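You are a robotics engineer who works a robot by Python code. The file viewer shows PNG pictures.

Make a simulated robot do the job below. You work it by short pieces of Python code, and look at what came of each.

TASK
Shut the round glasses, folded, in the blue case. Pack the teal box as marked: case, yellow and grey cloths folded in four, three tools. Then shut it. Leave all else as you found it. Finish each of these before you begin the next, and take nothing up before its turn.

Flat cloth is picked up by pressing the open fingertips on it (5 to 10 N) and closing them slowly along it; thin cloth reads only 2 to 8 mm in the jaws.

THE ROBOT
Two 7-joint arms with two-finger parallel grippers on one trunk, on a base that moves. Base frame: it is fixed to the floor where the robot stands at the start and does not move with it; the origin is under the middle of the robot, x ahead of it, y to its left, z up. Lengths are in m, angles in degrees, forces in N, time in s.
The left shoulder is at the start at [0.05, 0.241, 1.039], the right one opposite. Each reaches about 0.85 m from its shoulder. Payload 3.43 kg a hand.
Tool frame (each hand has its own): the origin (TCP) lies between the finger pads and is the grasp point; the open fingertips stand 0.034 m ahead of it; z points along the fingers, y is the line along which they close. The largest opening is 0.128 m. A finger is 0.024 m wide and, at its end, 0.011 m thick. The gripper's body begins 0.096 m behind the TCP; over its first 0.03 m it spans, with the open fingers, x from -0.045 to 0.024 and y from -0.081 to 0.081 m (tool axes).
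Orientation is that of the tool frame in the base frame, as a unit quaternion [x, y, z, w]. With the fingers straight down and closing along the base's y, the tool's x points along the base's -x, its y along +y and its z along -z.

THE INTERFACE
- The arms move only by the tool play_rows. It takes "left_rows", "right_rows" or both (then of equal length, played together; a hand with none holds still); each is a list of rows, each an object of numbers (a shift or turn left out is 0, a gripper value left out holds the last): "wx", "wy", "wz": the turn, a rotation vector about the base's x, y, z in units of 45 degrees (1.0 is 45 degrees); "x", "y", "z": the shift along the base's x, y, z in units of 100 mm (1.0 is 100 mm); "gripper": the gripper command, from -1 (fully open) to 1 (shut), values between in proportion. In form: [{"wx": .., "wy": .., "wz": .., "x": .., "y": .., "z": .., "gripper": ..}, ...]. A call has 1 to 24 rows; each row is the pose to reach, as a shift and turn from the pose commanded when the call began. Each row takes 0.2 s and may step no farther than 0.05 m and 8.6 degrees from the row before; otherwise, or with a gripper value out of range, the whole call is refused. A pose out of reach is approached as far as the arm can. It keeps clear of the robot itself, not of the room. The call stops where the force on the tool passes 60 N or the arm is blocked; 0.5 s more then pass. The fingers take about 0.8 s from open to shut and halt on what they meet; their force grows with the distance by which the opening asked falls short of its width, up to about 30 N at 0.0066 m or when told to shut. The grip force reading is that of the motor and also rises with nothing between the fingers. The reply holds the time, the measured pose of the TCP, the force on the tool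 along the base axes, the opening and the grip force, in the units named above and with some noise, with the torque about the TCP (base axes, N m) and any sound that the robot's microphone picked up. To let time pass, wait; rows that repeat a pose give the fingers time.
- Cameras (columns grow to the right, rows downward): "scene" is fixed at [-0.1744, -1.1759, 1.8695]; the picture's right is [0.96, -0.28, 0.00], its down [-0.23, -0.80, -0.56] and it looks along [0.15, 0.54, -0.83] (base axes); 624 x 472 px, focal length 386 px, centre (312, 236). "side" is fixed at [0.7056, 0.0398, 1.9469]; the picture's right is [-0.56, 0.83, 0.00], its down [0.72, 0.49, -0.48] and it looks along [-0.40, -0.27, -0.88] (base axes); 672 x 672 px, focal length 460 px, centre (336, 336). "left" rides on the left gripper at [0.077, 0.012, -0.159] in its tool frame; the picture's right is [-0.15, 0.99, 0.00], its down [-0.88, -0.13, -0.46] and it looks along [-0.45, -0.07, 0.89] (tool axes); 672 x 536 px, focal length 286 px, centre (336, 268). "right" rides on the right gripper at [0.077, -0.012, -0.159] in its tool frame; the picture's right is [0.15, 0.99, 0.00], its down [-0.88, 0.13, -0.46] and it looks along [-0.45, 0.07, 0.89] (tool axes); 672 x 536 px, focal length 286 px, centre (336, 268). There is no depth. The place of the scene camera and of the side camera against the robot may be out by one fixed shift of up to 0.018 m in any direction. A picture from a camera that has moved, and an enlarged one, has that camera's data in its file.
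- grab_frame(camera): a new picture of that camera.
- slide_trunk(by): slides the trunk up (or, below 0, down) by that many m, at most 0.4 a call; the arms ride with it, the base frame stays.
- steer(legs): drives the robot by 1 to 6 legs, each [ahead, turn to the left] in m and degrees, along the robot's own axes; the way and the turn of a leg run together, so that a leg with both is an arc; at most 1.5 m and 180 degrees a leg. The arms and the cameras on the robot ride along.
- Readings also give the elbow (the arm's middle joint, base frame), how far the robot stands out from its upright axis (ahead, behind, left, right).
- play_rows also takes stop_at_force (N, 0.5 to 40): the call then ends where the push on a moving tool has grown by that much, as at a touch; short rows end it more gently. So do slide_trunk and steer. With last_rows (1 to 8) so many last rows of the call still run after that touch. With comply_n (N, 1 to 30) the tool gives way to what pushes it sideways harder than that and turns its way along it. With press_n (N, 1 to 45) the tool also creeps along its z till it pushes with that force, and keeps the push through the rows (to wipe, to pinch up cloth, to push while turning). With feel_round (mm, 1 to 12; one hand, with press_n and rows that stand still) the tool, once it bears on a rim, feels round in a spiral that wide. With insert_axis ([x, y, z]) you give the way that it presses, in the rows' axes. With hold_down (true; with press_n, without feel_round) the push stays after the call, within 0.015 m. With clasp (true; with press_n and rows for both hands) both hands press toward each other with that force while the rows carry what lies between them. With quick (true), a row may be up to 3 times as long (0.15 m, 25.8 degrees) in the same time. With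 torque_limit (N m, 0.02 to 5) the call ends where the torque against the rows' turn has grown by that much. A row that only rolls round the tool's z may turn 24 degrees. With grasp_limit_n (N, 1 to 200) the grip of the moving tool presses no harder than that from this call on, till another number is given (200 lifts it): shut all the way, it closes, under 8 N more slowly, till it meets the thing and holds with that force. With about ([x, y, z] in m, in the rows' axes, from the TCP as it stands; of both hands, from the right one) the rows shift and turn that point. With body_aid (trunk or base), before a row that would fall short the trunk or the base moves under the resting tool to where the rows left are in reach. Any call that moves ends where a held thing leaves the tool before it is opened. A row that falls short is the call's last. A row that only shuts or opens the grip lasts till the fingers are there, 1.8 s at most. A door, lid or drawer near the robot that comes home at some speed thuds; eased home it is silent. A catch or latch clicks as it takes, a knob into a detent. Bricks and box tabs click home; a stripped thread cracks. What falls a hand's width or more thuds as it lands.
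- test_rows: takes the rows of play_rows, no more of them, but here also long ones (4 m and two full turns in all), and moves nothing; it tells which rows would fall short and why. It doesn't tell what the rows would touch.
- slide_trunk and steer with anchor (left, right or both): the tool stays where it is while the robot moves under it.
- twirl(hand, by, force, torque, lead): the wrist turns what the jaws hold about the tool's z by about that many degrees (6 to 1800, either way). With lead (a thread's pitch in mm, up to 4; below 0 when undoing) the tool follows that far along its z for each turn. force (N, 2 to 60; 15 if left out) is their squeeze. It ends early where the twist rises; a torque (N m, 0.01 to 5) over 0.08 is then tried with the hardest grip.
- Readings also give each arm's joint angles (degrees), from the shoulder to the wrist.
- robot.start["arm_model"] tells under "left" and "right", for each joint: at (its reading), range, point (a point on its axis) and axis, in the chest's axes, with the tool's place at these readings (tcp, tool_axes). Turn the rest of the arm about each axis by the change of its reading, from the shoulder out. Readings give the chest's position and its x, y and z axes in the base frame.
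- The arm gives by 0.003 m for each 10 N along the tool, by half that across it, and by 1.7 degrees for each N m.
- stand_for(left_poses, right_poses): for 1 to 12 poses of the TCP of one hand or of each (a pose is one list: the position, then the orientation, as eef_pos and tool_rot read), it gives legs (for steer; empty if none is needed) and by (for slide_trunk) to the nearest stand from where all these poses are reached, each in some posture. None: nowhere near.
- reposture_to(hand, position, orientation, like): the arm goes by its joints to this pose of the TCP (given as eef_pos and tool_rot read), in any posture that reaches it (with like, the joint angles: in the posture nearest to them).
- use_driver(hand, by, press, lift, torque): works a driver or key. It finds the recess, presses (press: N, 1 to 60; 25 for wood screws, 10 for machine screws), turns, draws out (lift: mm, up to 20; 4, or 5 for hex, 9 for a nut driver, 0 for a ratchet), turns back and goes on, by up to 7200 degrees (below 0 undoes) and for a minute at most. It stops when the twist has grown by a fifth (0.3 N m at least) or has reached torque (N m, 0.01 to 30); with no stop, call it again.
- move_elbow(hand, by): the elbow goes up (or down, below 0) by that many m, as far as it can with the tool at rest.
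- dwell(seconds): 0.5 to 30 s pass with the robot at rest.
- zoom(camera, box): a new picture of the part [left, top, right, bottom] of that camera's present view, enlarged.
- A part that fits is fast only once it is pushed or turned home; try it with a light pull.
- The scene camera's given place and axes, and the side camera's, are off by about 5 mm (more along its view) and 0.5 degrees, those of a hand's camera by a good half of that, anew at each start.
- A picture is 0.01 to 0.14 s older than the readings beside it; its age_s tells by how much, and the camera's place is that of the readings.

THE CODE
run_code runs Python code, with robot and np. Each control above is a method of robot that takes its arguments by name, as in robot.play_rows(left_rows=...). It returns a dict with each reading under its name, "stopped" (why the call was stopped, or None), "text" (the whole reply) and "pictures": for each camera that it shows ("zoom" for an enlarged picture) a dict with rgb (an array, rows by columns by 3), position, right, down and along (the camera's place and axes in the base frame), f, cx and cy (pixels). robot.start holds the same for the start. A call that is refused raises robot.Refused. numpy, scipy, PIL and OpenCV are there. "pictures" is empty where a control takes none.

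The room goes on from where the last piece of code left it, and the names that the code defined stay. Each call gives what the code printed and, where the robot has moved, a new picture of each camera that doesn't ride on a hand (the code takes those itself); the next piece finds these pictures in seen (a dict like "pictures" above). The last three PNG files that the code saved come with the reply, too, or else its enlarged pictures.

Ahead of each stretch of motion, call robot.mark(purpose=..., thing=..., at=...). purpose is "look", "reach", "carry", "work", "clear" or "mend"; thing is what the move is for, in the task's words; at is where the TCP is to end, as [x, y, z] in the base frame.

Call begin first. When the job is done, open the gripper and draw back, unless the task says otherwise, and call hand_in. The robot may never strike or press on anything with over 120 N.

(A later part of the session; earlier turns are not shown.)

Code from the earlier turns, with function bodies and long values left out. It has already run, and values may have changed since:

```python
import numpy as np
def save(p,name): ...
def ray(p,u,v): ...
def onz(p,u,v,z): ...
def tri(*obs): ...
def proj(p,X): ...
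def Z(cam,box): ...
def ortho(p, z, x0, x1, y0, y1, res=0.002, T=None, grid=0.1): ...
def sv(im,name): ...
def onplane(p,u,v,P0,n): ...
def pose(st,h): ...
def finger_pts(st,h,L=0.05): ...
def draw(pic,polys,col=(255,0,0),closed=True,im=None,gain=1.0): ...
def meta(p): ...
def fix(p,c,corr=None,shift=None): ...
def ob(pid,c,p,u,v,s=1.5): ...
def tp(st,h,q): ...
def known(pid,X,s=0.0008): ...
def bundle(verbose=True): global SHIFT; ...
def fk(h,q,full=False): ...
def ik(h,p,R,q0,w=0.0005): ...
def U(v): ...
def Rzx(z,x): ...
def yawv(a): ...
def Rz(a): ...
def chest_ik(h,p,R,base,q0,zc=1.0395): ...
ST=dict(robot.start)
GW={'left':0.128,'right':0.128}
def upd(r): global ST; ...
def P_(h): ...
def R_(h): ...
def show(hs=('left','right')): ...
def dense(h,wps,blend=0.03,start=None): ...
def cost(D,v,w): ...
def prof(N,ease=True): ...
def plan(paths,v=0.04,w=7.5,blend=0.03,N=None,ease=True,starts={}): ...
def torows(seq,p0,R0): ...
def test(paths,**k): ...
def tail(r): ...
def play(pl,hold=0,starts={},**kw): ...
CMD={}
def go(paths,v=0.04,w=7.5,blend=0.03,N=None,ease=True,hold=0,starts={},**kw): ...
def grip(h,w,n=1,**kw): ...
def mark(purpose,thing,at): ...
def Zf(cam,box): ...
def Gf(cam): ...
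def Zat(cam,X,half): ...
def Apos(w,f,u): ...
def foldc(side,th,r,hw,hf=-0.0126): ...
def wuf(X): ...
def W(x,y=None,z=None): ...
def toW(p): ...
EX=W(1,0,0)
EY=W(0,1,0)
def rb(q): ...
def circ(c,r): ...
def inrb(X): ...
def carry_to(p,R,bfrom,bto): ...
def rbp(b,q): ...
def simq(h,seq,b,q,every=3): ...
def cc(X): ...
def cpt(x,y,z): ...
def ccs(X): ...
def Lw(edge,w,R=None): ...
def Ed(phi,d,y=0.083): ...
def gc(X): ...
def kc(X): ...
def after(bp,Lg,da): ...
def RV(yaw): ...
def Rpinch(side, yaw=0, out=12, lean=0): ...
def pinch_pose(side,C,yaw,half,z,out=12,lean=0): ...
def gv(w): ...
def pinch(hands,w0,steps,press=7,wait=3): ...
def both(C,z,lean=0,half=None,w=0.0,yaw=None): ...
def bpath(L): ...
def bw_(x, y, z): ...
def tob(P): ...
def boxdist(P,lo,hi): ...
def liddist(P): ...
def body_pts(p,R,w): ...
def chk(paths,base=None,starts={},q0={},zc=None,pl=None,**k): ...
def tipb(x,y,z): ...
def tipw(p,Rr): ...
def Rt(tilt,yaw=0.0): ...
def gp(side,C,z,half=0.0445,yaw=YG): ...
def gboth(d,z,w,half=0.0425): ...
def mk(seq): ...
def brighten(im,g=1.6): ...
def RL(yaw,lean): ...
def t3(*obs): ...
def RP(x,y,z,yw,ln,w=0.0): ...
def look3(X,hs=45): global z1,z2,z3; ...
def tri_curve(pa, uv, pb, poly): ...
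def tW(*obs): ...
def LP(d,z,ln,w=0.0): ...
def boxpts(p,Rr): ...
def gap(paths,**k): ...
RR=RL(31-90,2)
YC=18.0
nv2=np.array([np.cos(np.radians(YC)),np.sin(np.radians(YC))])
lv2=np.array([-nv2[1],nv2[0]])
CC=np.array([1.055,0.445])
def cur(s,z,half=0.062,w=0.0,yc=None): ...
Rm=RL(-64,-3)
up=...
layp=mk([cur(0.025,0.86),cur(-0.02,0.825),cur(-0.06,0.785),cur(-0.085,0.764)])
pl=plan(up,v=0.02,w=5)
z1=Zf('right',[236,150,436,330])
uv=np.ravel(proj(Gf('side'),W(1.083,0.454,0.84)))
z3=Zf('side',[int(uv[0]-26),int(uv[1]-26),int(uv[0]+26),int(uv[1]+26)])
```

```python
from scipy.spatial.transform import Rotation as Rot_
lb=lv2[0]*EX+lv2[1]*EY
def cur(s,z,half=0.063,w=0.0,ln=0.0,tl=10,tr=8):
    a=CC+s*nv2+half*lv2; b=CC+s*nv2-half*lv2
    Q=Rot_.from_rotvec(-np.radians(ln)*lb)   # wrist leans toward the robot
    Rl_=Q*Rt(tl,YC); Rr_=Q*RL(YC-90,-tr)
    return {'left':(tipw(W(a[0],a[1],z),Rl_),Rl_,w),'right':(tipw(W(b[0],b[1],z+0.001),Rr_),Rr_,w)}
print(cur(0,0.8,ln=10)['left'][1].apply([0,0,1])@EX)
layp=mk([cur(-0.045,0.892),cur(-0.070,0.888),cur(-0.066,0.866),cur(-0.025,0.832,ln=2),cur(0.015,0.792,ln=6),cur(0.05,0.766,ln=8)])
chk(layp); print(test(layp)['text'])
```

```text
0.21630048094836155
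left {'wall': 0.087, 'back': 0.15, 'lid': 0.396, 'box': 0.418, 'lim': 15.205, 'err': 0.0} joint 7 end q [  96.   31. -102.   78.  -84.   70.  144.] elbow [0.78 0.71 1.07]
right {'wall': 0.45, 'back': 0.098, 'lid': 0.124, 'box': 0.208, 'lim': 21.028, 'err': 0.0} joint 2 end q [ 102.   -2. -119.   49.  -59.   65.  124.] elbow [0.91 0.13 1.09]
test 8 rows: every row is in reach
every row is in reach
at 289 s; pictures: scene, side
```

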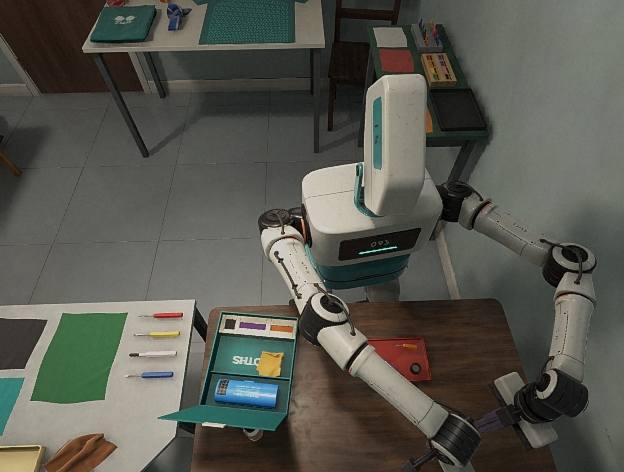

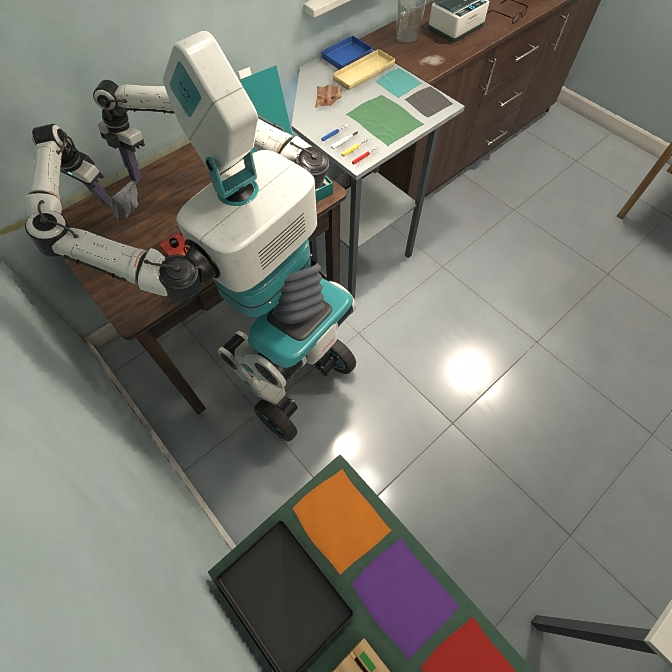

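```python
mark('mend','grey cloth',layp['right'][-1][0])
r=go(layp,v=0.018,w=5,blend=0.012)
show(['left','right'])
for h in ['left','right']: print(h,np.round(toW(tp(ST,h,[0,0,0.034])),4),np.round(toW(ST[h+'_elbow']),3))
look3(W(1.05,0.445,0.76),40)
z1=Zf('left',[176,140,416,350]); sv(brighten(z1['rgb'],1.5),'a.png')
z2=Zf('right',[256,140,496,350]); sv(brighten(z2['rgb'],1.5),'b.png')
```

```text
>> None ["left joints allow a turn about the tool's z of: [310.0, -30.0]", "right joints allow a turn about the tool's z of: [50.0, -300.0]", 'stops so far: 2']
t 293.1 stopped None base [0.1461, -0.5774, -94.7] chest z 1.0404
left [0.2482, -1.1713, 0.799] z [-0.159 -0.144 -0.977] x [ 0.985  0.044 -0.167] w 0.0013 gf 29.7 F [-0.9, 1.2, -0.8] q [96.5, 30.6, -102.5, 77.9, -83.3, 69.8, 144.3]
right [0.112, -1.1815, 0.7996] z [ 0.146 -0.128 -0.981] x [-0.987 -0.083 -0.136] w 0.0019 gf 4.8 F [0.6, 0.4, 0.1] q [101.3, -1.0, -118.6, 49.8, -60.2, 65.5, 125.0]
left [1.0825 0.5201 0.7658] [0.784 0.715 1.067]
right [1.1223 0.4004 0.7662] [0.911 0.127 1.092]
at 293 s; pictures: scene, side, c.png, a.png, b.png
```

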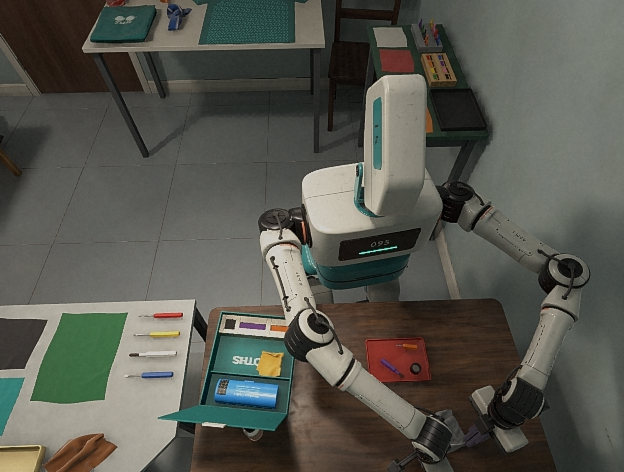

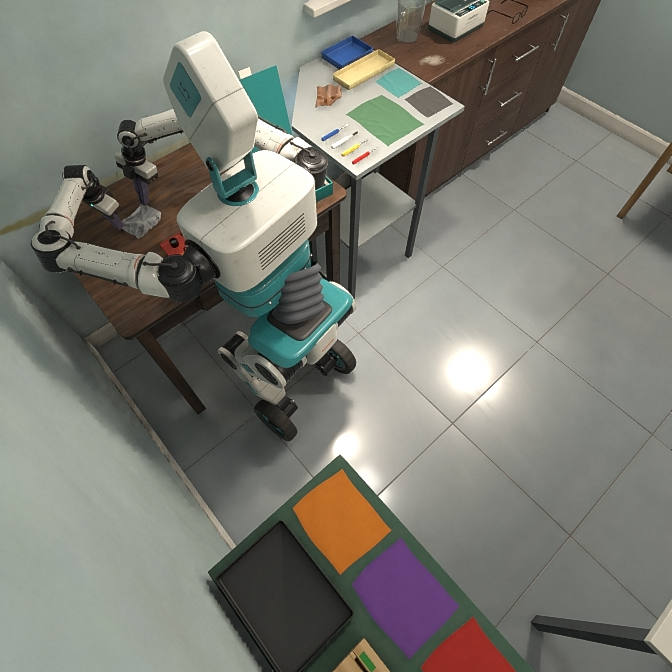

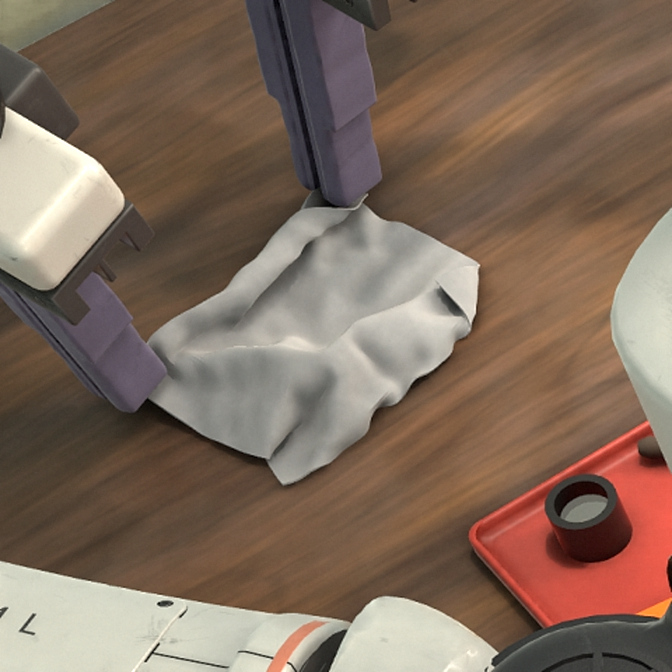

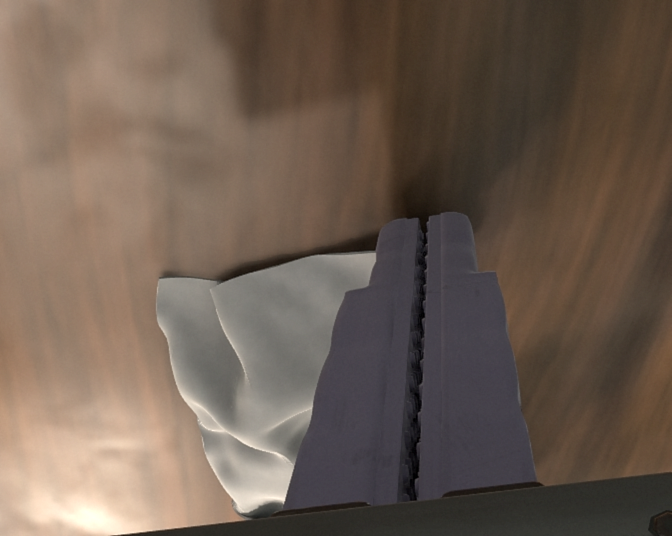

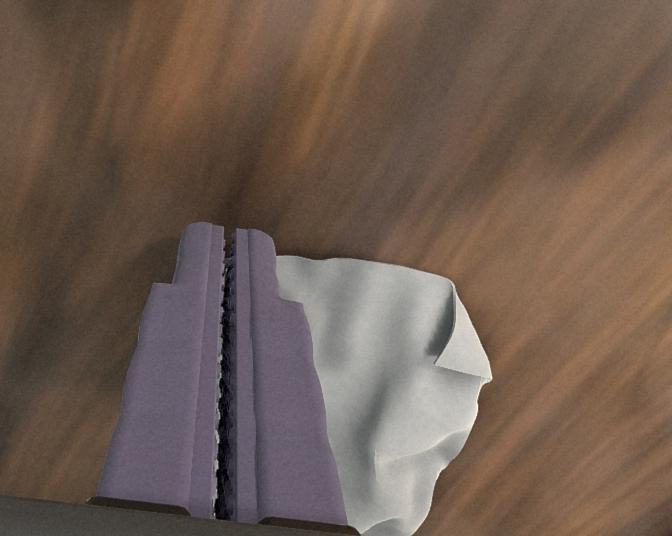

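```python
mark('mend','grey cloth',cur(-0.01,0.80)['right'][0])
r=robot.play_rows(left_rows=[{'gripper':gv(0.014)}],right_rows=[{'gripper':gv(0.014)}],grasp_limit_n=200); upd(r)
GW['left']=0.014; GW['right']=0.014
pp=mk([cur(0.058,0.772,w=0.014,ln=8),cur(0.055,0.795,w=0.014,ln=7),cur(-0.005,0.805,half=0.056,w=0.012,ln=0,tl=12,tr=10)])
chk(pp); print(gap(pp,v=0.02,w=5))
r=go(pp,v=0.022,w=5,blend=0.01)
show(['left','right'])
look3(W(1.06,0.445,0.76),36)
z1=Zf('left',[206,170,446,380]); sv(brighten(z1['rgb'],1.5),'a.png')
z4=Zf('right',[216,170,456,380]); sv(brighten(z4['rgb'],1.5),'b.png')
```

```text
left {'wall': 0.103, 'back': 0.147, 'lid': 0.402, 'box': 0.419, 'lim': 25.568, 'err': 0.0} joint 7 end q [100.  34. -99.  83. -75.  77. 146.] elbow [0.77 0.72 1.08]
right {'wall': 0.449, 'back': 0.095, 'lid': 0.123, 'box': 0.209, 'lim': 20.484, 'err': 0.0} joint 2 end q [ 106.    3. -115.   57.  -55.   73.  128.] elbow [0.91 0.1  1.12]
[0.074, 0.074, 0.072, 0.071, 0.07, 0.069]
>> None ["left joints allow a turn about the tool's z of: [320.0, -40.0]", "right joints allow a turn about the tool's z of: [60.0, -300.0]", 'stops so far: 2']
t 295.6 stopped None base [0.1461, -0.5774, -94.7] chest z 1.0399
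left [0.2394, -1.1226, 0.8388] z [-0.21  -0.02  -0.977] x [ 0.975  0.072 -0.211] w 0.0115 gf 0.1 F [0.2, -0.3, -1.1] q [99.4, 33.8, -98.9, 83.7, -75.4, 76.9, 147.1]
right [0.1145, -1.1309, 0.8404] z [ 0.171  0.012 -0.985] x [-0.983 -0.067 -0.171] w 0.0138 gf 0.0 F [0.3, -1.6, -0.7] q [107.0, 2.8, -116.6, 57.9, -53.4, 72.5, 127.6]
at 296 s; pictures: scene, side, c.png, a.png, b.png
```

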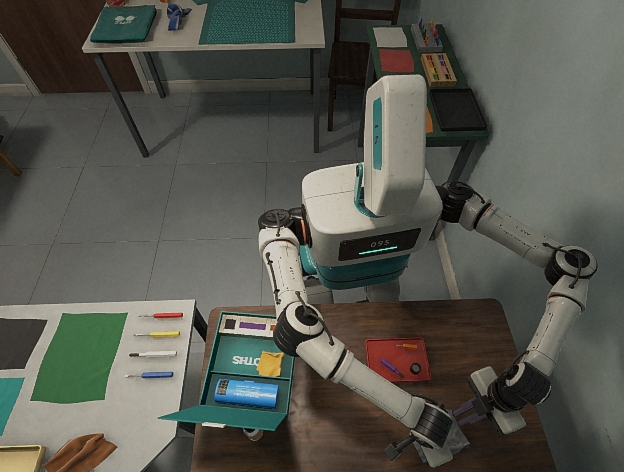

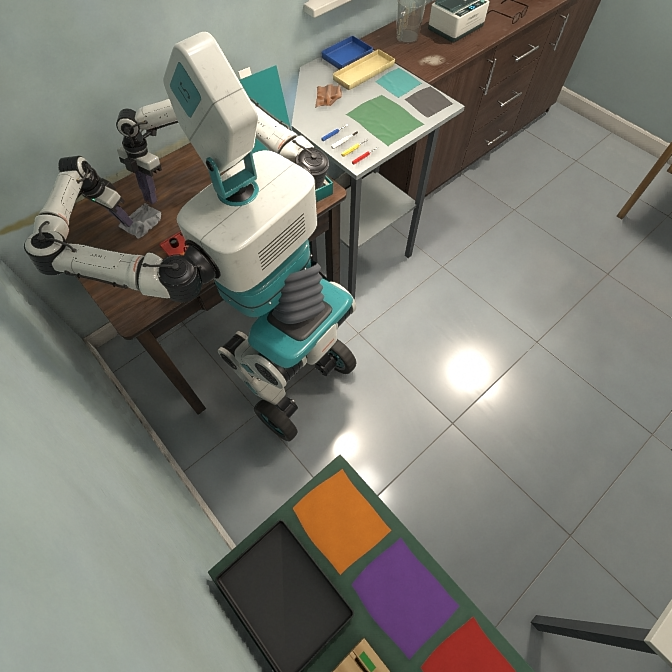

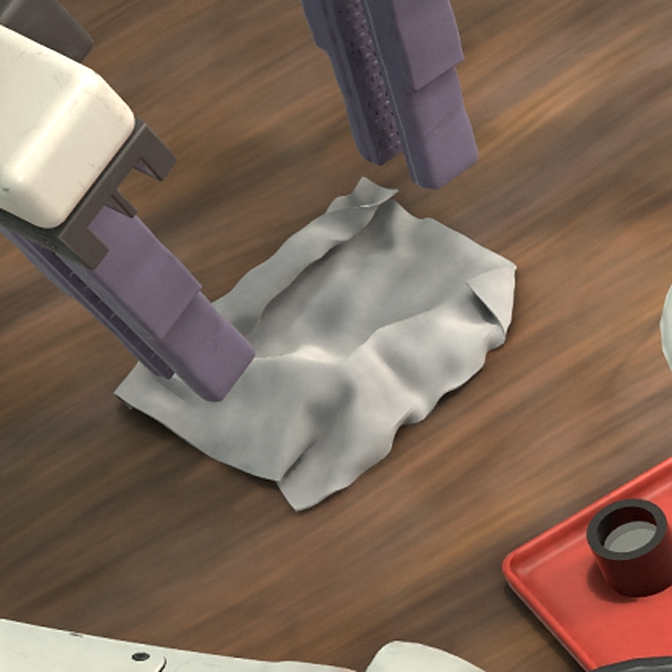

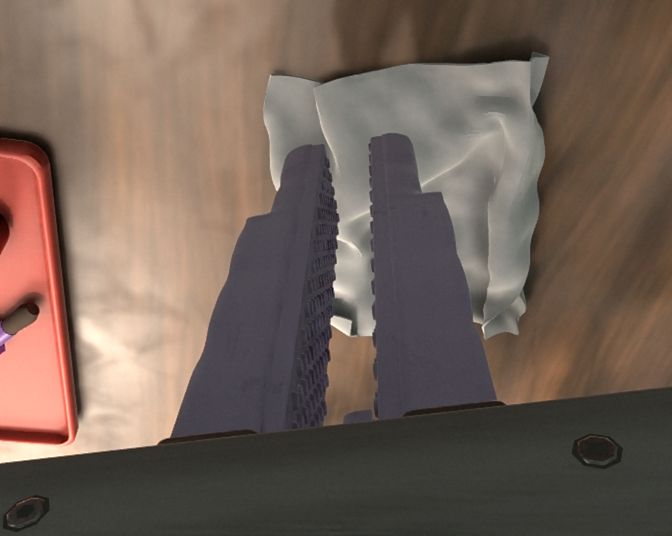

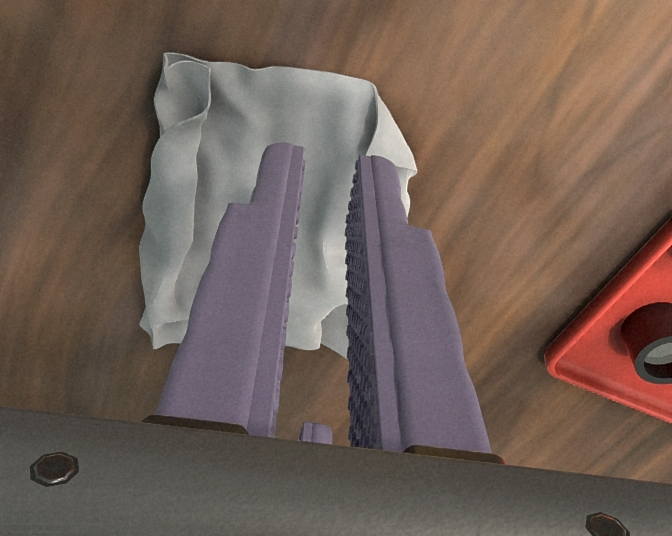

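```python
def sl(X):
    q=toW(X); d=q[:2]-CC; return np.round([d@nv2,d@lv2,q[2]],4)
for n_,o in [('near-left',((z1,271,73),(z3,299,511))),('pleat',((z1,316,88),(z3,277,483))),('far-left top',((z1,532,58),(z3,115,393))),('far-left under',((z1,549,55),(z3,129,408))),
             ('far-right fold',((z4,163,53),(z3,362,178))),('far-right tip',((z4,210,66),(z3,398,190))),('dog a',((z4,376,84),(z3,517,265))),('dog b',((z4,417,173),(z3,505,338)))]:
    X,e=tri(*o); print(n_,sl(X),np.round(e,4))
for uv in [(150,190),(142,240),(196,190),(190,260),(270,68)]: print(uv,sl(onz(z4,*uv,0.756)))
print('dog tip',[sl(onz(z3,466,281,zz)) for zz in (0.755,0.762)])
for uv in [(420,420),(350,487),(345,360),(400,320)]: print(uv,sl(onz(z3,*uv,0.756)))
```

```text
near-left [-0.0288  0.0648  0.751 ] [0.0003 0.0003]
pleat [-0.0146  0.059   0.7531] [0.0005 0.0005]
far-left top [0.0563 0.062  0.7623] [0.0005 0.0005]
far-left under [0.066  0.0546 0.7438] [0.0009 0.0009]
far-right fold [ 0.0536 -0.0664  0.759 ] [0.001 0.001]
far-right tip [ 0.0367 -0.0666  0.7616] [0.0004 0.0004]
dog a [-0.0184 -0.0651  0.7527] [0.0005 0.0005]
dog b [-0.0396 -0.0341  0.7541] [0.0009 0.0009]
(150, 190) [ 0.058  -0.0112  0.756 ]
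(142, 240) [0.0613 0.0128 0.756 ]
(196, 190) [ 0.041 -0.014  0.756]
(190, 260) [0.0423 0.0197 0.756 ]
(270, 68) [ 0.018  -0.0662  0.756 ]
dog tip [array([-0.01  , -0.0484,  0.755 ]), array([-0.0166, -0.0445,  0.762 ])]
(420, 420) [-0.0419  0.0123  0.756 ]
(350, 487) [-0.0415  0.0491  0.756 ]
(345, 360) [0.0013 0.0042 0.756 ]
(400, 320) [-0.0029 -0.0208  0.756 ]
at 296 s; pictures: none, as the robot has not moved
```

```python
dn=mk([cur(0.012,0.78,half=0.043,w=0.008,tl=12,tr=11),cur(0.012,0.7565,half=0.042,w=0.008,tl=12,tr=11)])
chk(dn); print(gap(dn,v=0.02,w=5))
mark('mend','grey cloth',dn['right'][-1][0])
r=go(dn,v=0.02,w=5,blend=0.008)
show(['left','right'])
ws=[0.008,0.008,0.008,0.02,0.035,0.05,0.065,0.08,0.095,0.108,0.118]
rows=[{'gripper':gv(w)} for w in ws]
r=robot.play_rows(left_rows=rows,right_rows=rows,press_n=5); upd(r); print(r['stopped'],tail(r))
GW['left']=GW['right']=0.118
show(['left','right'])
for h in ['left','right']: print(h,sl(tp(ST,h,[0,0,0.034])))
look3(W(1.06,0.445,0.76),36)
z1=Zf('left',[186,150,466,380]); sv(brighten(z1['rgb'],1.5),'a.png')
z4=Zf('right',[196,150,476,380]); sv(brighten(z4['rgb'],1.5),'b.png')
```

```text
left {'wall': 0.118, 'back': 0.163, 'lid': 0.393, 'box': 0.401, 'lim': 27.66, 'err': 0.0} joint 7 end q [  94.   30. -101.   77.  -77.   73.  144.] elbow [0.79 0.71 1.06]
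right {'wall': 0.443, 'back': 0.119, 'lid': 0.123, 'box': 0.204, 'lim': 20.718, 'err': 0.0} joint 2 end q [ 100.   -2. -117.   49.  -54.   70.  124.] elbow [0.91 0.13 1.08]
[0.061, 0.048, 0.044, 0.044]
>> None ["left joints allow a turn about the tool's z of: [310.0, -30.0]", "right joints allow a turn about the tool's z of: [50.0, -300.0]", 'stops so far: 2']
t 296.8 stopped None base [0.1461, -0.5774, -94.7] chest z 1.0399
left [0.2263, -1.1396, 0.7895] z [-0.209 -0.012 -0.978] x [ 0.976  0.061 -0.209] w 0.0016 gf 0.1 F [-0.6, -1.0, -2.2] q [94.0, 29.5, -100.2, 77.2, -77.5, 72.9, 143.9]
right [0.1293, -1.1462, 0.7907] z [ 0.189  0.011 -0.982] x [-0.98  -0.069 -0.189] w 0.0077 gf 0.0 F [1.7, -0.1, 0.5] q [100.0, -1.5, -117.4, 49.8, -54.7, 69.9, 124.3]
None ["left joints allow a turn about the tool's z of: [310.0, -30.0]", "right joints allow a turn about the tool's z of: [50.0, -300.0]", 'stops so far: 2']
t 300.9 stopped None base [0.1461, -0.5774, -94.7] chest z 1.0401
left [0.2246, -1.14, 0.7856] z [-0.211 -0.003 -0.978] x [ 0.975  0.066 -0.211] w 0.1181 gf 0.0 F [-1.5, -0.7, 5.8] q [93.4, 28.9, -100.1, 76.1, -77.3, 73.0, 143.5]
right [0.1301, -1.1467, 0.7865] z [ 0.195  0.017 -0.981] x [-0.978 -0.071 -0.195] w 0.1178 gf 0.0 F [0.8, -1.8, 4.8] q [99.1, -2.0, -117.2, 48.4, -54.5, 70.1, 123.4]
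left [0.0116 0.0402 0.7524]
right [ 0.012  -0.0408  0.7532]
at 301 s; pictures: scene, side, c.png, a.png, b.png
```

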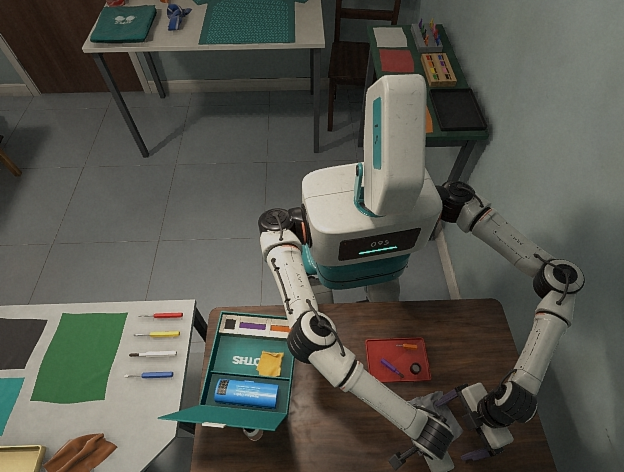

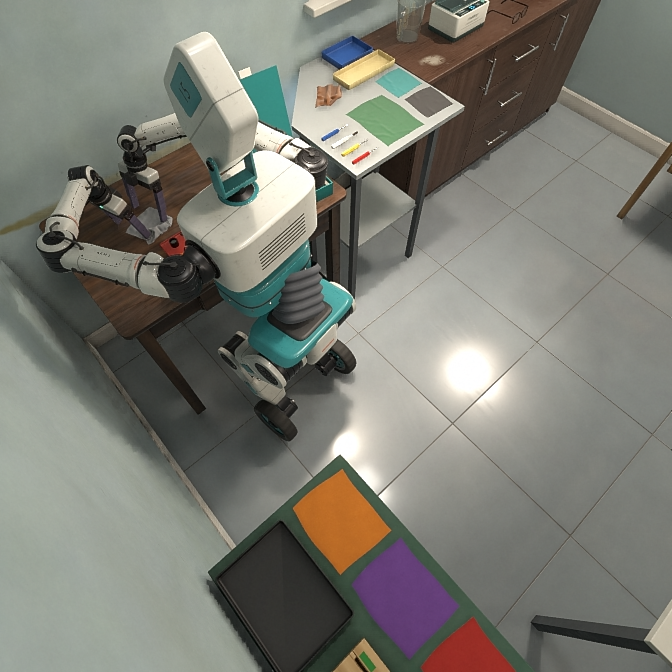

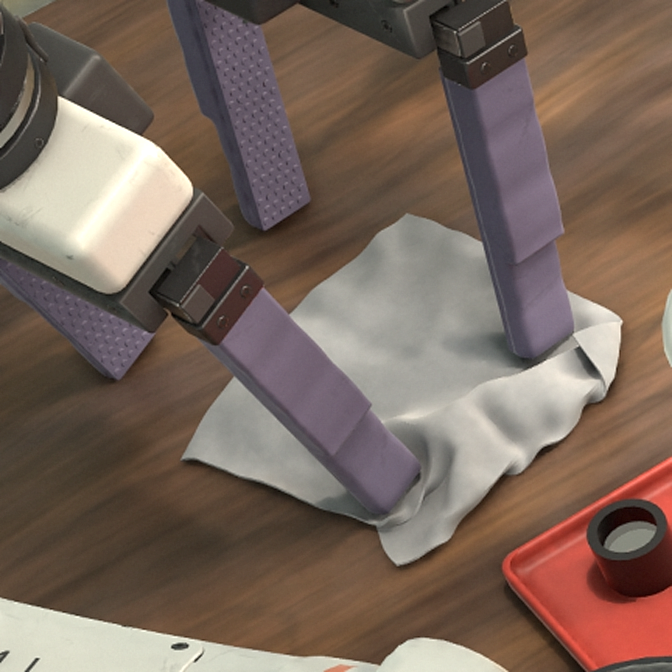

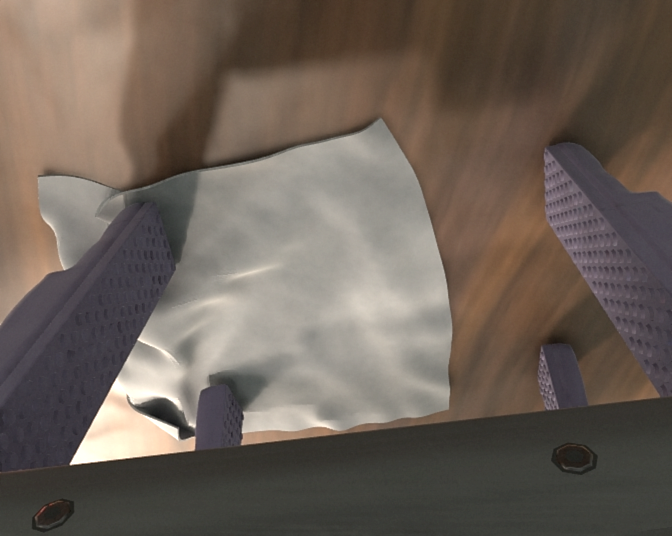

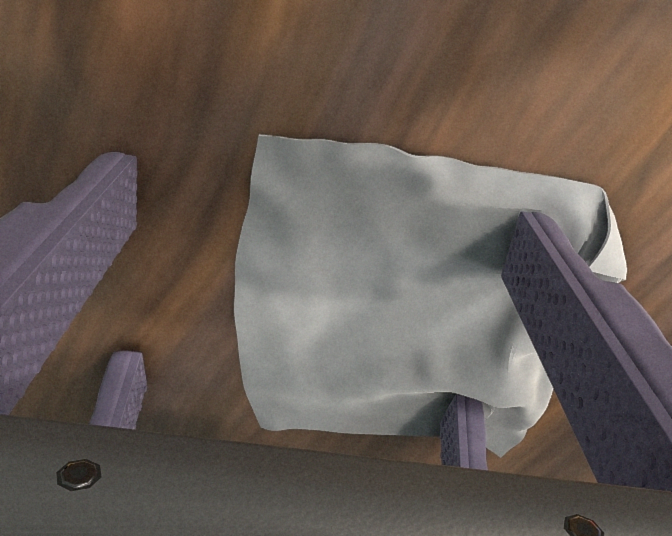

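```python
for n_,o in [('near-left',((z1,38,177),(z3,399,566),(z4,501,458))),('far-left',((z1,381,118),(z3,181,460))),('far-right',((z4,259,135),(z3,407,213),(z1,449,409))),
             ('dog a',((z4,605,187),(z3,623,322),(z1,180,438))),('dog b',((z4,627,279),(z3,605,397),(z1,127,397)))]:
    X,e=tri(*o); print(n_,sl(X),np.round(e,4))
for uv in [(113,192),(97,215),(58,240),(200,170)]: print('L',uv,sl(onz(z1,*uv,0.753)))
for uv in [(375,522),(450,535),(515,472),(560,430),(470,400)]: print('S',uv,sl(onz(z3,*uv,0.753)))
print('dog tip',[sl(onz(z3,574,333,zz)) for zz in (0.755,0.762,0.768)])
uv=np.ravel(proj(Gf('side'),W(0.985,0.43,0.755)))
z5=Zf('side',[int(uv[0]-22),int(uv[1]-22),int(uv[0]+22),int(uv[1]+22)]); sv(brighten(z5['rgb'],1.5),'a.png')
z6=Zf('scene',[410,385,462,424]); sv(brighten(z6['rgb'],2.0),'b.png')
z7=Zf('left',[190,205,290,285]); sv(brighten(z7['rgb'],1.4),'c.png')
```

```text
near-left [-0.0778  0.0669  0.7537] [0.0005 0.0012 0.0012]
far-left [0.0248 0.0679 0.7509] [0. 0.]
far-right [ 0.0358 -0.0645  0.7517] [0.0007 0.0009 0.0004]
dog a [-0.0728 -0.0625  0.7524] [0.0033 0.0013 0.0037]
dog b [-0.0892 -0.0323  0.753 ] [0.0006 0.0008 0.001 ]
L (113, 192) [-0.0583  0.0576  0.753 ]
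L (97, 215) [-0.0663  0.0504  0.753 ]
L (58, 240) [-0.0822  0.0433  0.753 ]
L (200, 170) [-0.0302  0.0608  0.753 ]
S (375, 522) [-0.0576  0.0555  0.753 ]
S (450, 535) [-0.0849  0.0466  0.753 ]
S (515, 472) [-0.0854  0.0123  0.753 ]
S (560, 430) [-0.0863 -0.0112  0.753 ]
S (470, 400) [-0.0484 -0.0057  0.753 ]
dog tip [array([-0.0616, -0.0488,  0.755 ]), array([-0.0679, -0.0449,  0.762 ]), array([-0.0733, -0.0415,  0.768 ])]
at 301 s; pictures: a.png, b.png, c.png
```

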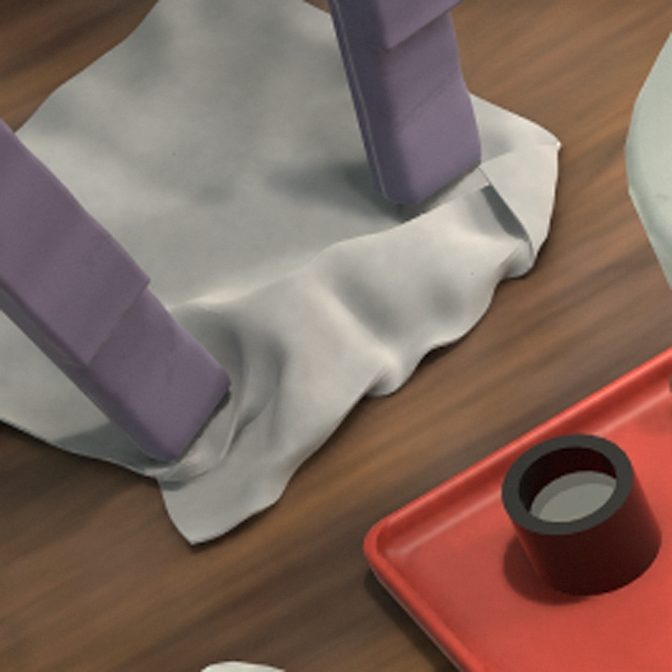

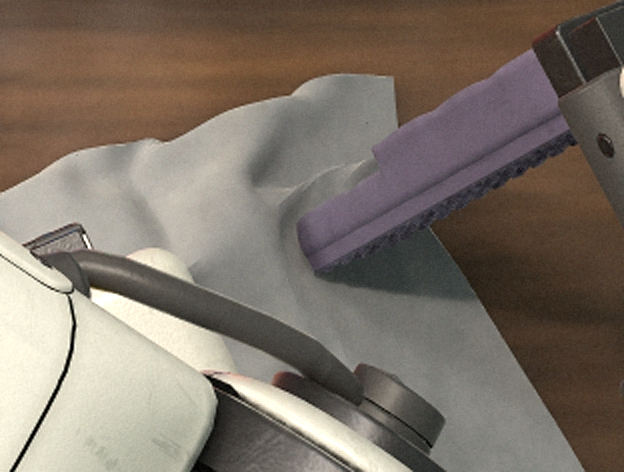

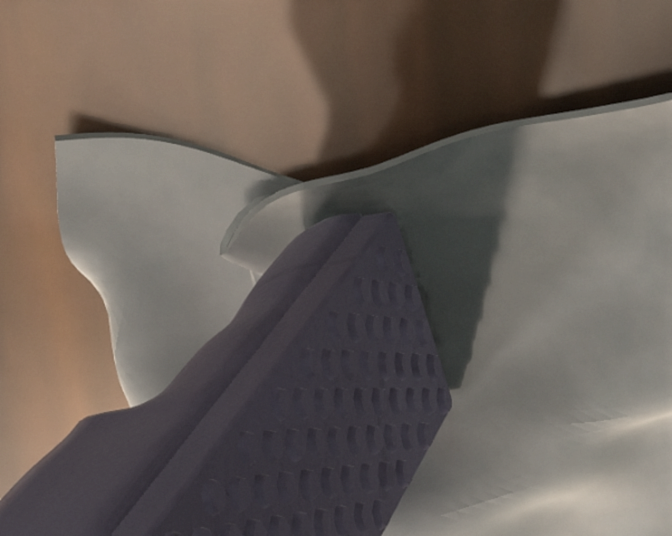

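```python
for h in ('left','right'):
    Rc_=dn[h][-1][1]; CMD[h]=(P_(h)+0.0015*Rc_.apply([0,0,1]),Rc_)
def one(h,s,l,z,w,ln=0,t=11): return cur(s,z,half=l,w=w,ln=ln,tl=t,tr=t)[h]
pp={'left':[one('left',0.010,0.041,0.772,0.116,t=12),one('left',-0.0425,0.046,0.772,0.05,t=10),one('left',-0.0425,0.046,0.7555,0.05,t=10)],
    'right':[one('right',0.010,0.041,0.772,0.116),one('right',-0.024,0.043,0.772,0.04,ln=-0.8,t=9),one('right',-0.024,0.043,0.7548,0.04,ln=-0.8,t=9)]}
chk(pp); print(gap(pp,v=0.02,w=5))
mark('mend','grey cloth',pp['right'][-1][0])
r=go({h:pp[h][:2] for h in pp},v=0.014,w=5,blend=0.004)
show(['left','right'])
r=go({h:pp[h][2:] for h in pp},v=0.012,w=5)
show(['left','right'])
for h in ['left','right']: print(h,sl(tp(ST,h,[0,0,0.034])))
uv=np.ravel(proj(Gf('side'),W(1.01,0.44,0.755)))
z5=Zf('side',[int(uv[0]-28),int(uv[1]-28),int(uv[0]+28),int(uv[1]+28)]); sv(brighten(z5['rgb'],1.5),'c.png')
z1=Zf('left',[236,170,456,350]); sv(brighten(z1['rgb'],1.5),'a.png')
z4=Zf('right',[216,170,436,350]); sv(brighten(z4['rgb'],1.5),'b.png')
```

```text
left {'wall': 0.101, 'back': 0.181, 'lid': 0.375, 'box': 0.378, 'lim': 17.108, 'err': 0.0} joint 7 end q [  96.   34. -102.   92.  -81.   72.  155.] elbow [0.77 0.73 1.06]
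right {'wall': 0.444, 'back': 0.131, 'lid': 0.12, 'box': 0.209, 'lim': 22.498, 'err': 0.0} joint 2 end q [ 104.    1. -119.   62.  -56.   67.  132.] elbow [0.91 0.11 1.1 ]
[0.041, 0.042, 0.04, 0.039, 0.039]
>> None ["left joints allow a turn about the tool's z of: [320.0, -20.0]", "right joints allow a turn about the tool's z of: [50.0, -310.0]", 'stops so far: 2']
t 302.7 stopped None base [0.1461, -0.5774, -94.7] chest z 1.04
left [0.2253, -1.0852, 0.8024] z [-0.171 -0.02  -0.985] x [ 0.983  0.066 -0.172] w 0.0496 gf 0.1 F [0.6, -0.9, -0.3] q [97.5, 34.1, -101.2, 93.0, -80.6, 73.5, 155.7]
right [0.127, -1.1109, 0.8034] z [ 0.153  0.018 -0.988] x [-0.986 -0.071 -0.154] w 0.0397 gf 0.1 F [1.6, -0.6, -0.5] q [105.3, 2.3, -118.3, 63.4, -55.9, 67.8, 132.1]
>> None ["left joints allow a turn about the tool's z of: [320.0, -20.0]", "right joints allow a turn about the tool's z of: [50.0, -310.0]", 'stops so far: 2']
t 303.5 stopped None base [0.1461, -0.5774, -94.7] chest z 1.04
left [0.2254, -1.0856, 0.7886] z [-0.169 -0.01  -0.986] x [ 0.983  0.069 -0.169] w 0.0496 gf 0.0 F [0.5, -0.1, -0.3] q [96.0, 33.7, -101.7, 92.1, -81.1, 72.7, 155.3]
right [0.1269, -1.111, 0.7895] z [ 0.155  0.025 -0.988] x [-0.986 -0.06  -0.156] w 0.0397 gf 0.0 F [0.8, -0.2, 0.9] q [103.7, 2.0, -118.7, 62.6, -56.2, 67.1, 132.1]
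left [-0.0423  0.0462  0.7551]
right [-0.0242 -0.0428  0.7559]
at 303 s; pictures: scene, side, c.png, a.png, b.png
```

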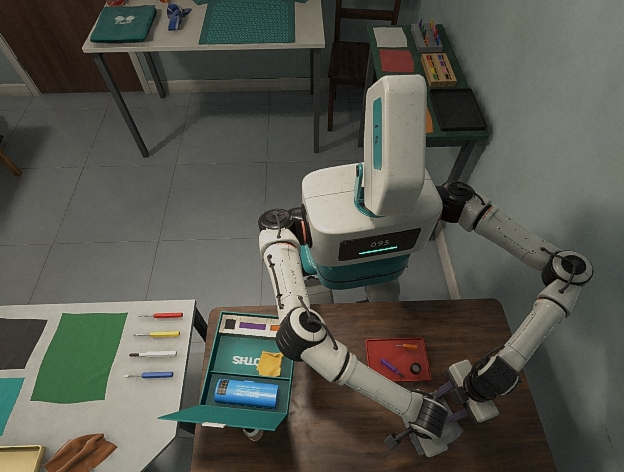

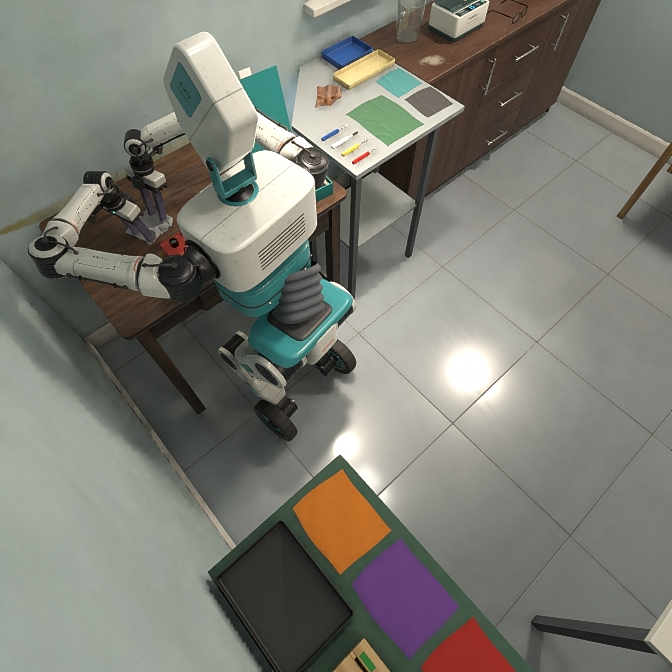

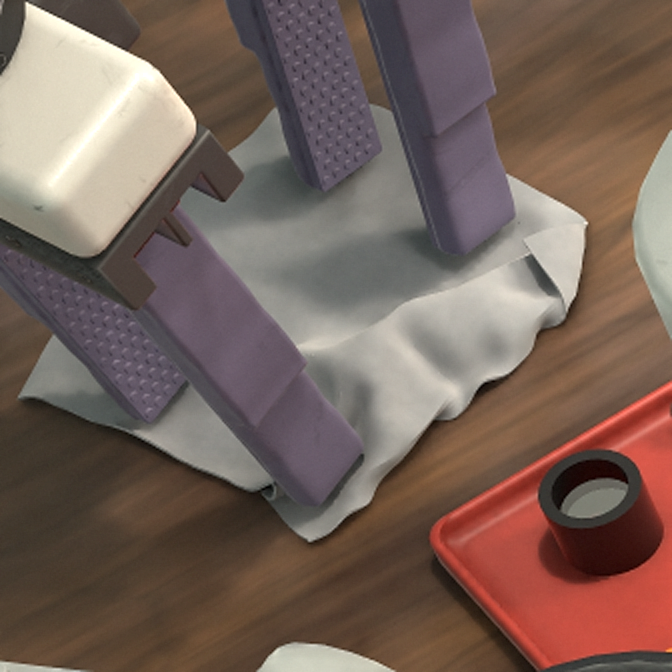

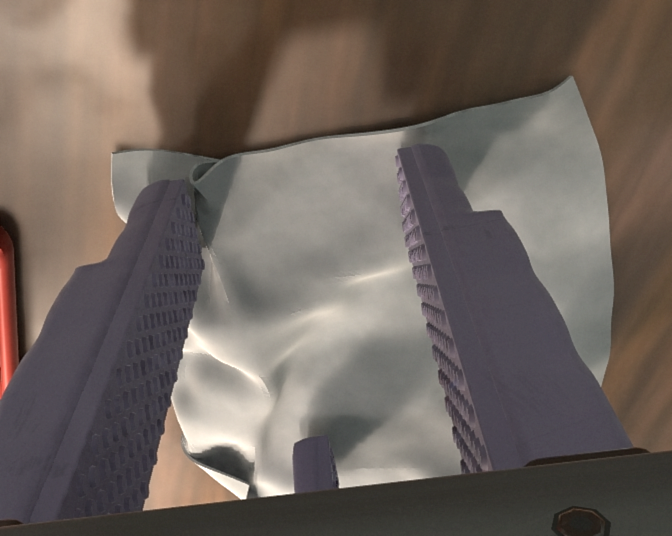

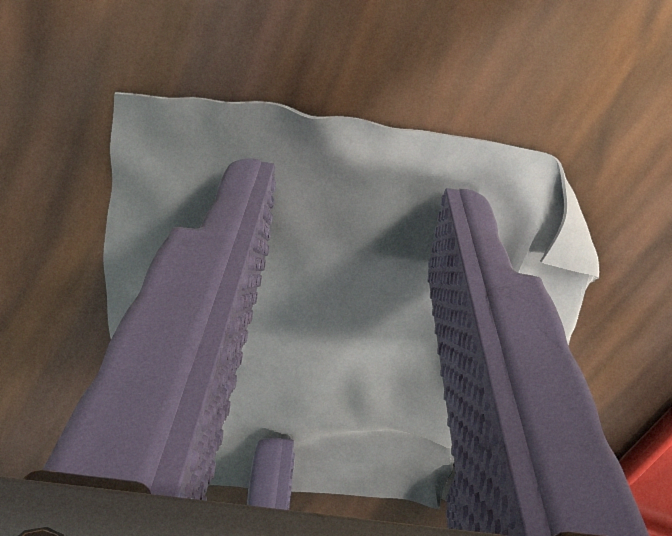

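```python
nb=nv2[0]*EX+nv2[1]*EY
def stroke(w0,dw,shift,n=7):
    rows=[{'gripper':gv(w0)}]*3
    for i in range(1,n+2):
        f=min(i/n,1); g=max(0,(i-1)/n); d=shift*g*nb
        rows.append({'x':d[0]*10,'y':d[1]*10,'gripper':gv(w0+dw*f)})
    return rows
mark('mend','grey cloth',P_('right')+0.026*nb)
r=robot.play_rows(left_rows=stroke(0.05,0.044,0.026),right_rows=stroke(0.04,0.048,0.026),press_n=6); upd(r); print(r['stopped'],tail(r))
GW['left']=0.094; GW['right']=0.088
show(['left','right'])
for h in ['left','right']: print(h,sl(tp(ST,h,[0,0,0.034])))
uv=np.ravel(proj(Gf('side'),W(1.03,0.44,0.755)))
z3=Zf('side',[int(uv[0]-32),int(uv[1]-32),int(uv[0]+32),int(uv[1]+32)]); sv(brighten(z3['rgb'],1.5),'c.png')
z1=Zf('left',[186,150,466,380]); sv(brighten(z1['rgb'],1.5),'a.png')
z4=Zf('right',[196,150,476,380]); sv(brighten(z4['rgb'],1.5),'b.png')
```

```text
None ["left joints allow a turn about the tool's z of: [320.0, -20.0]", "right joints allow a turn about the tool's z of: [50.0, -300.0]", 'stops so far: 2']
t 306.5 stopped None base [0.1461, -0.5774, -94.7] chest z 1.04
left [0.2252, -1.1103, 0.7859] z [-0.175 -0.011 -0.984] x [ 0.982  0.073 -0.175] w 0.0941 gf 0.0 F [-0.3, 1.5, 5.5] q [94.7, 31.4, -101.0, 85.1, -80.2, 73.0, 150.9]
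right [0.1295, -1.1365, 0.7872] z [ 0.157  0.023 -0.987] x [-0.985 -0.066 -0.158] w 0.088 gf 0.1 F [0.7, 0.7, 5.9] q [100.4, -1.9, -118.0, 51.5, -55.5, 70.4, 126.5]
left [-0.0176  0.044   0.7524]
right [ 0.0015 -0.0419  0.7536]
at 306 s; pictures: scene, side, c.png, a.png, b.png
```

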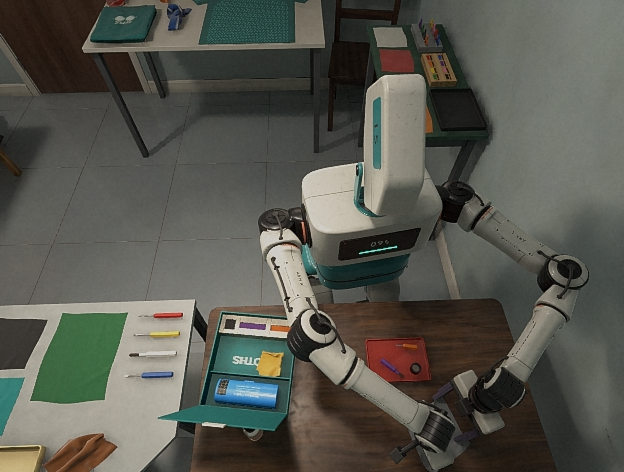

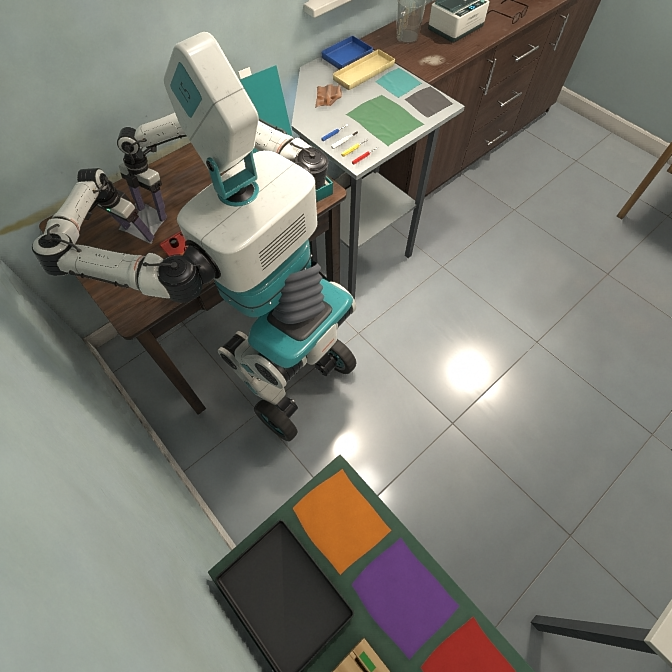

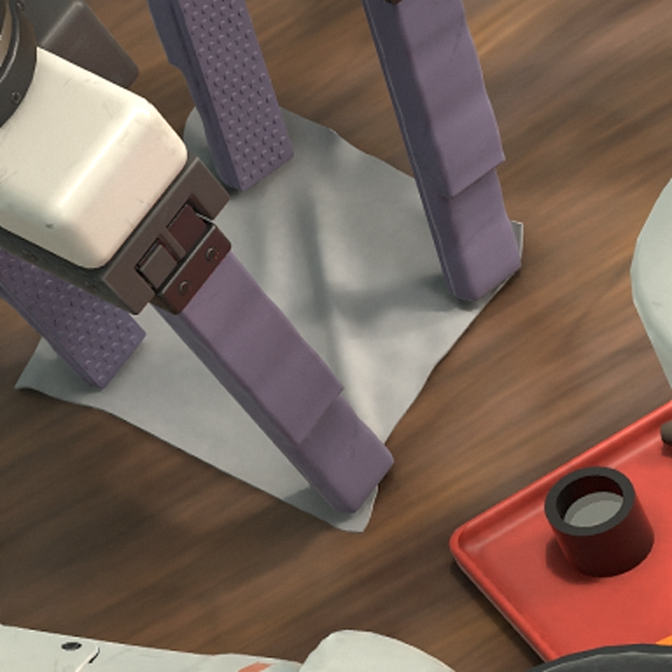

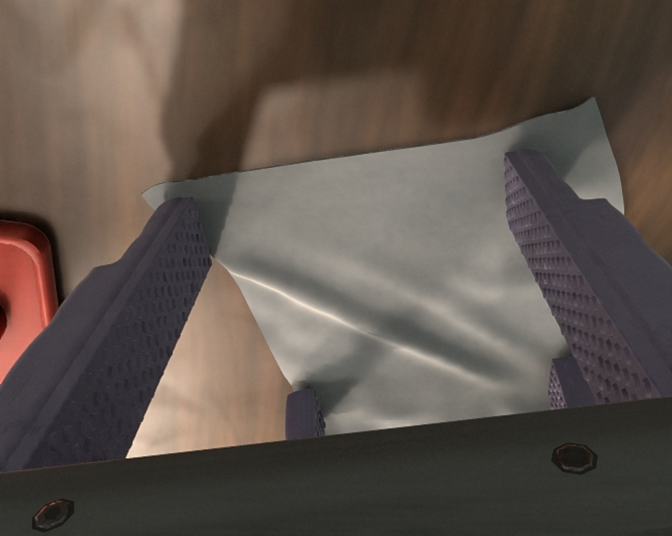

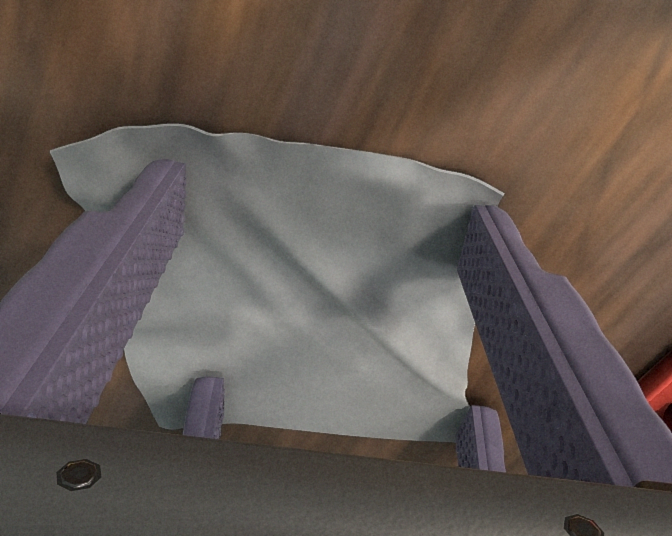

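```python
for h in ('left','right'):
    Rc_=pp[h][-1][1]; CMD[h]=(P_(h)+0.002*Rc_.apply([0,0,1]),Rc_)
pq={'left':[one('left',-0.0176,0.044,0.768,0.094,t=10),one('left',-0.008,0.046,0.785,0.03,t=11)],
    'right':[one('right',0.0015,0.042,0.768,0.088,t=9),one('right',0.008,0.045,0.785,0.03,t=10)]}
mark('reach','grey cloth',pq['right'][-1][0])
r=go(pq,v=0.012,w=5,blend=0.003)
show(['left','right'])
uv=np.ravel(proj(Gf('side'),W(1.05,0.44,0.755)))
z3=Zf('side',[int(uv[0]-32),int(uv[1]-32),int(uv[0]+32),int(uv[1]+32)]); sv(brighten(z3['rgb'],1.5),'c.png')
z1=Zf('left',[186,150,466,380]); sv(brighten(z1['rgb'],1.5),'a.png')
z4=Zf('right',[196,150,476,380]); sv(brighten(z4['rgb'],1.5),'b.png')
```

```text
>> None ["left joints allow a turn about the tool's z of: [320.0, -20.0]", "right joints allow a turn about the tool's z of: [50.0, -300.0]", 'stops so far: 2']
t 307.7 stopped None base [0.1461, -0.5774, -94.7] chest z 1.04
left [0.2293, -1.1205, 0.815] z [-0.185 -0.016 -0.983] x [ 0.98   0.067 -0.185] w 0.0298 gf 0.0 F [-0.9, -0.9, -2.2] q [96.9, 31.6, -99.2, 83.3, -78.1, 75.9, 148.5]
right [0.1265, -1.1434, 0.8163] z [ 0.167  0.016 -0.986] x [-0.984 -0.067 -0.168] w 0.0301 gf 0.1 F [0.1, -1.4, -0.9] q [102.8, -1.4, -116.5, 50.4, -54.6, 73.0, 125.5]
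at 308 s; pictures: scene, side, c.png, a.png, b.png
```

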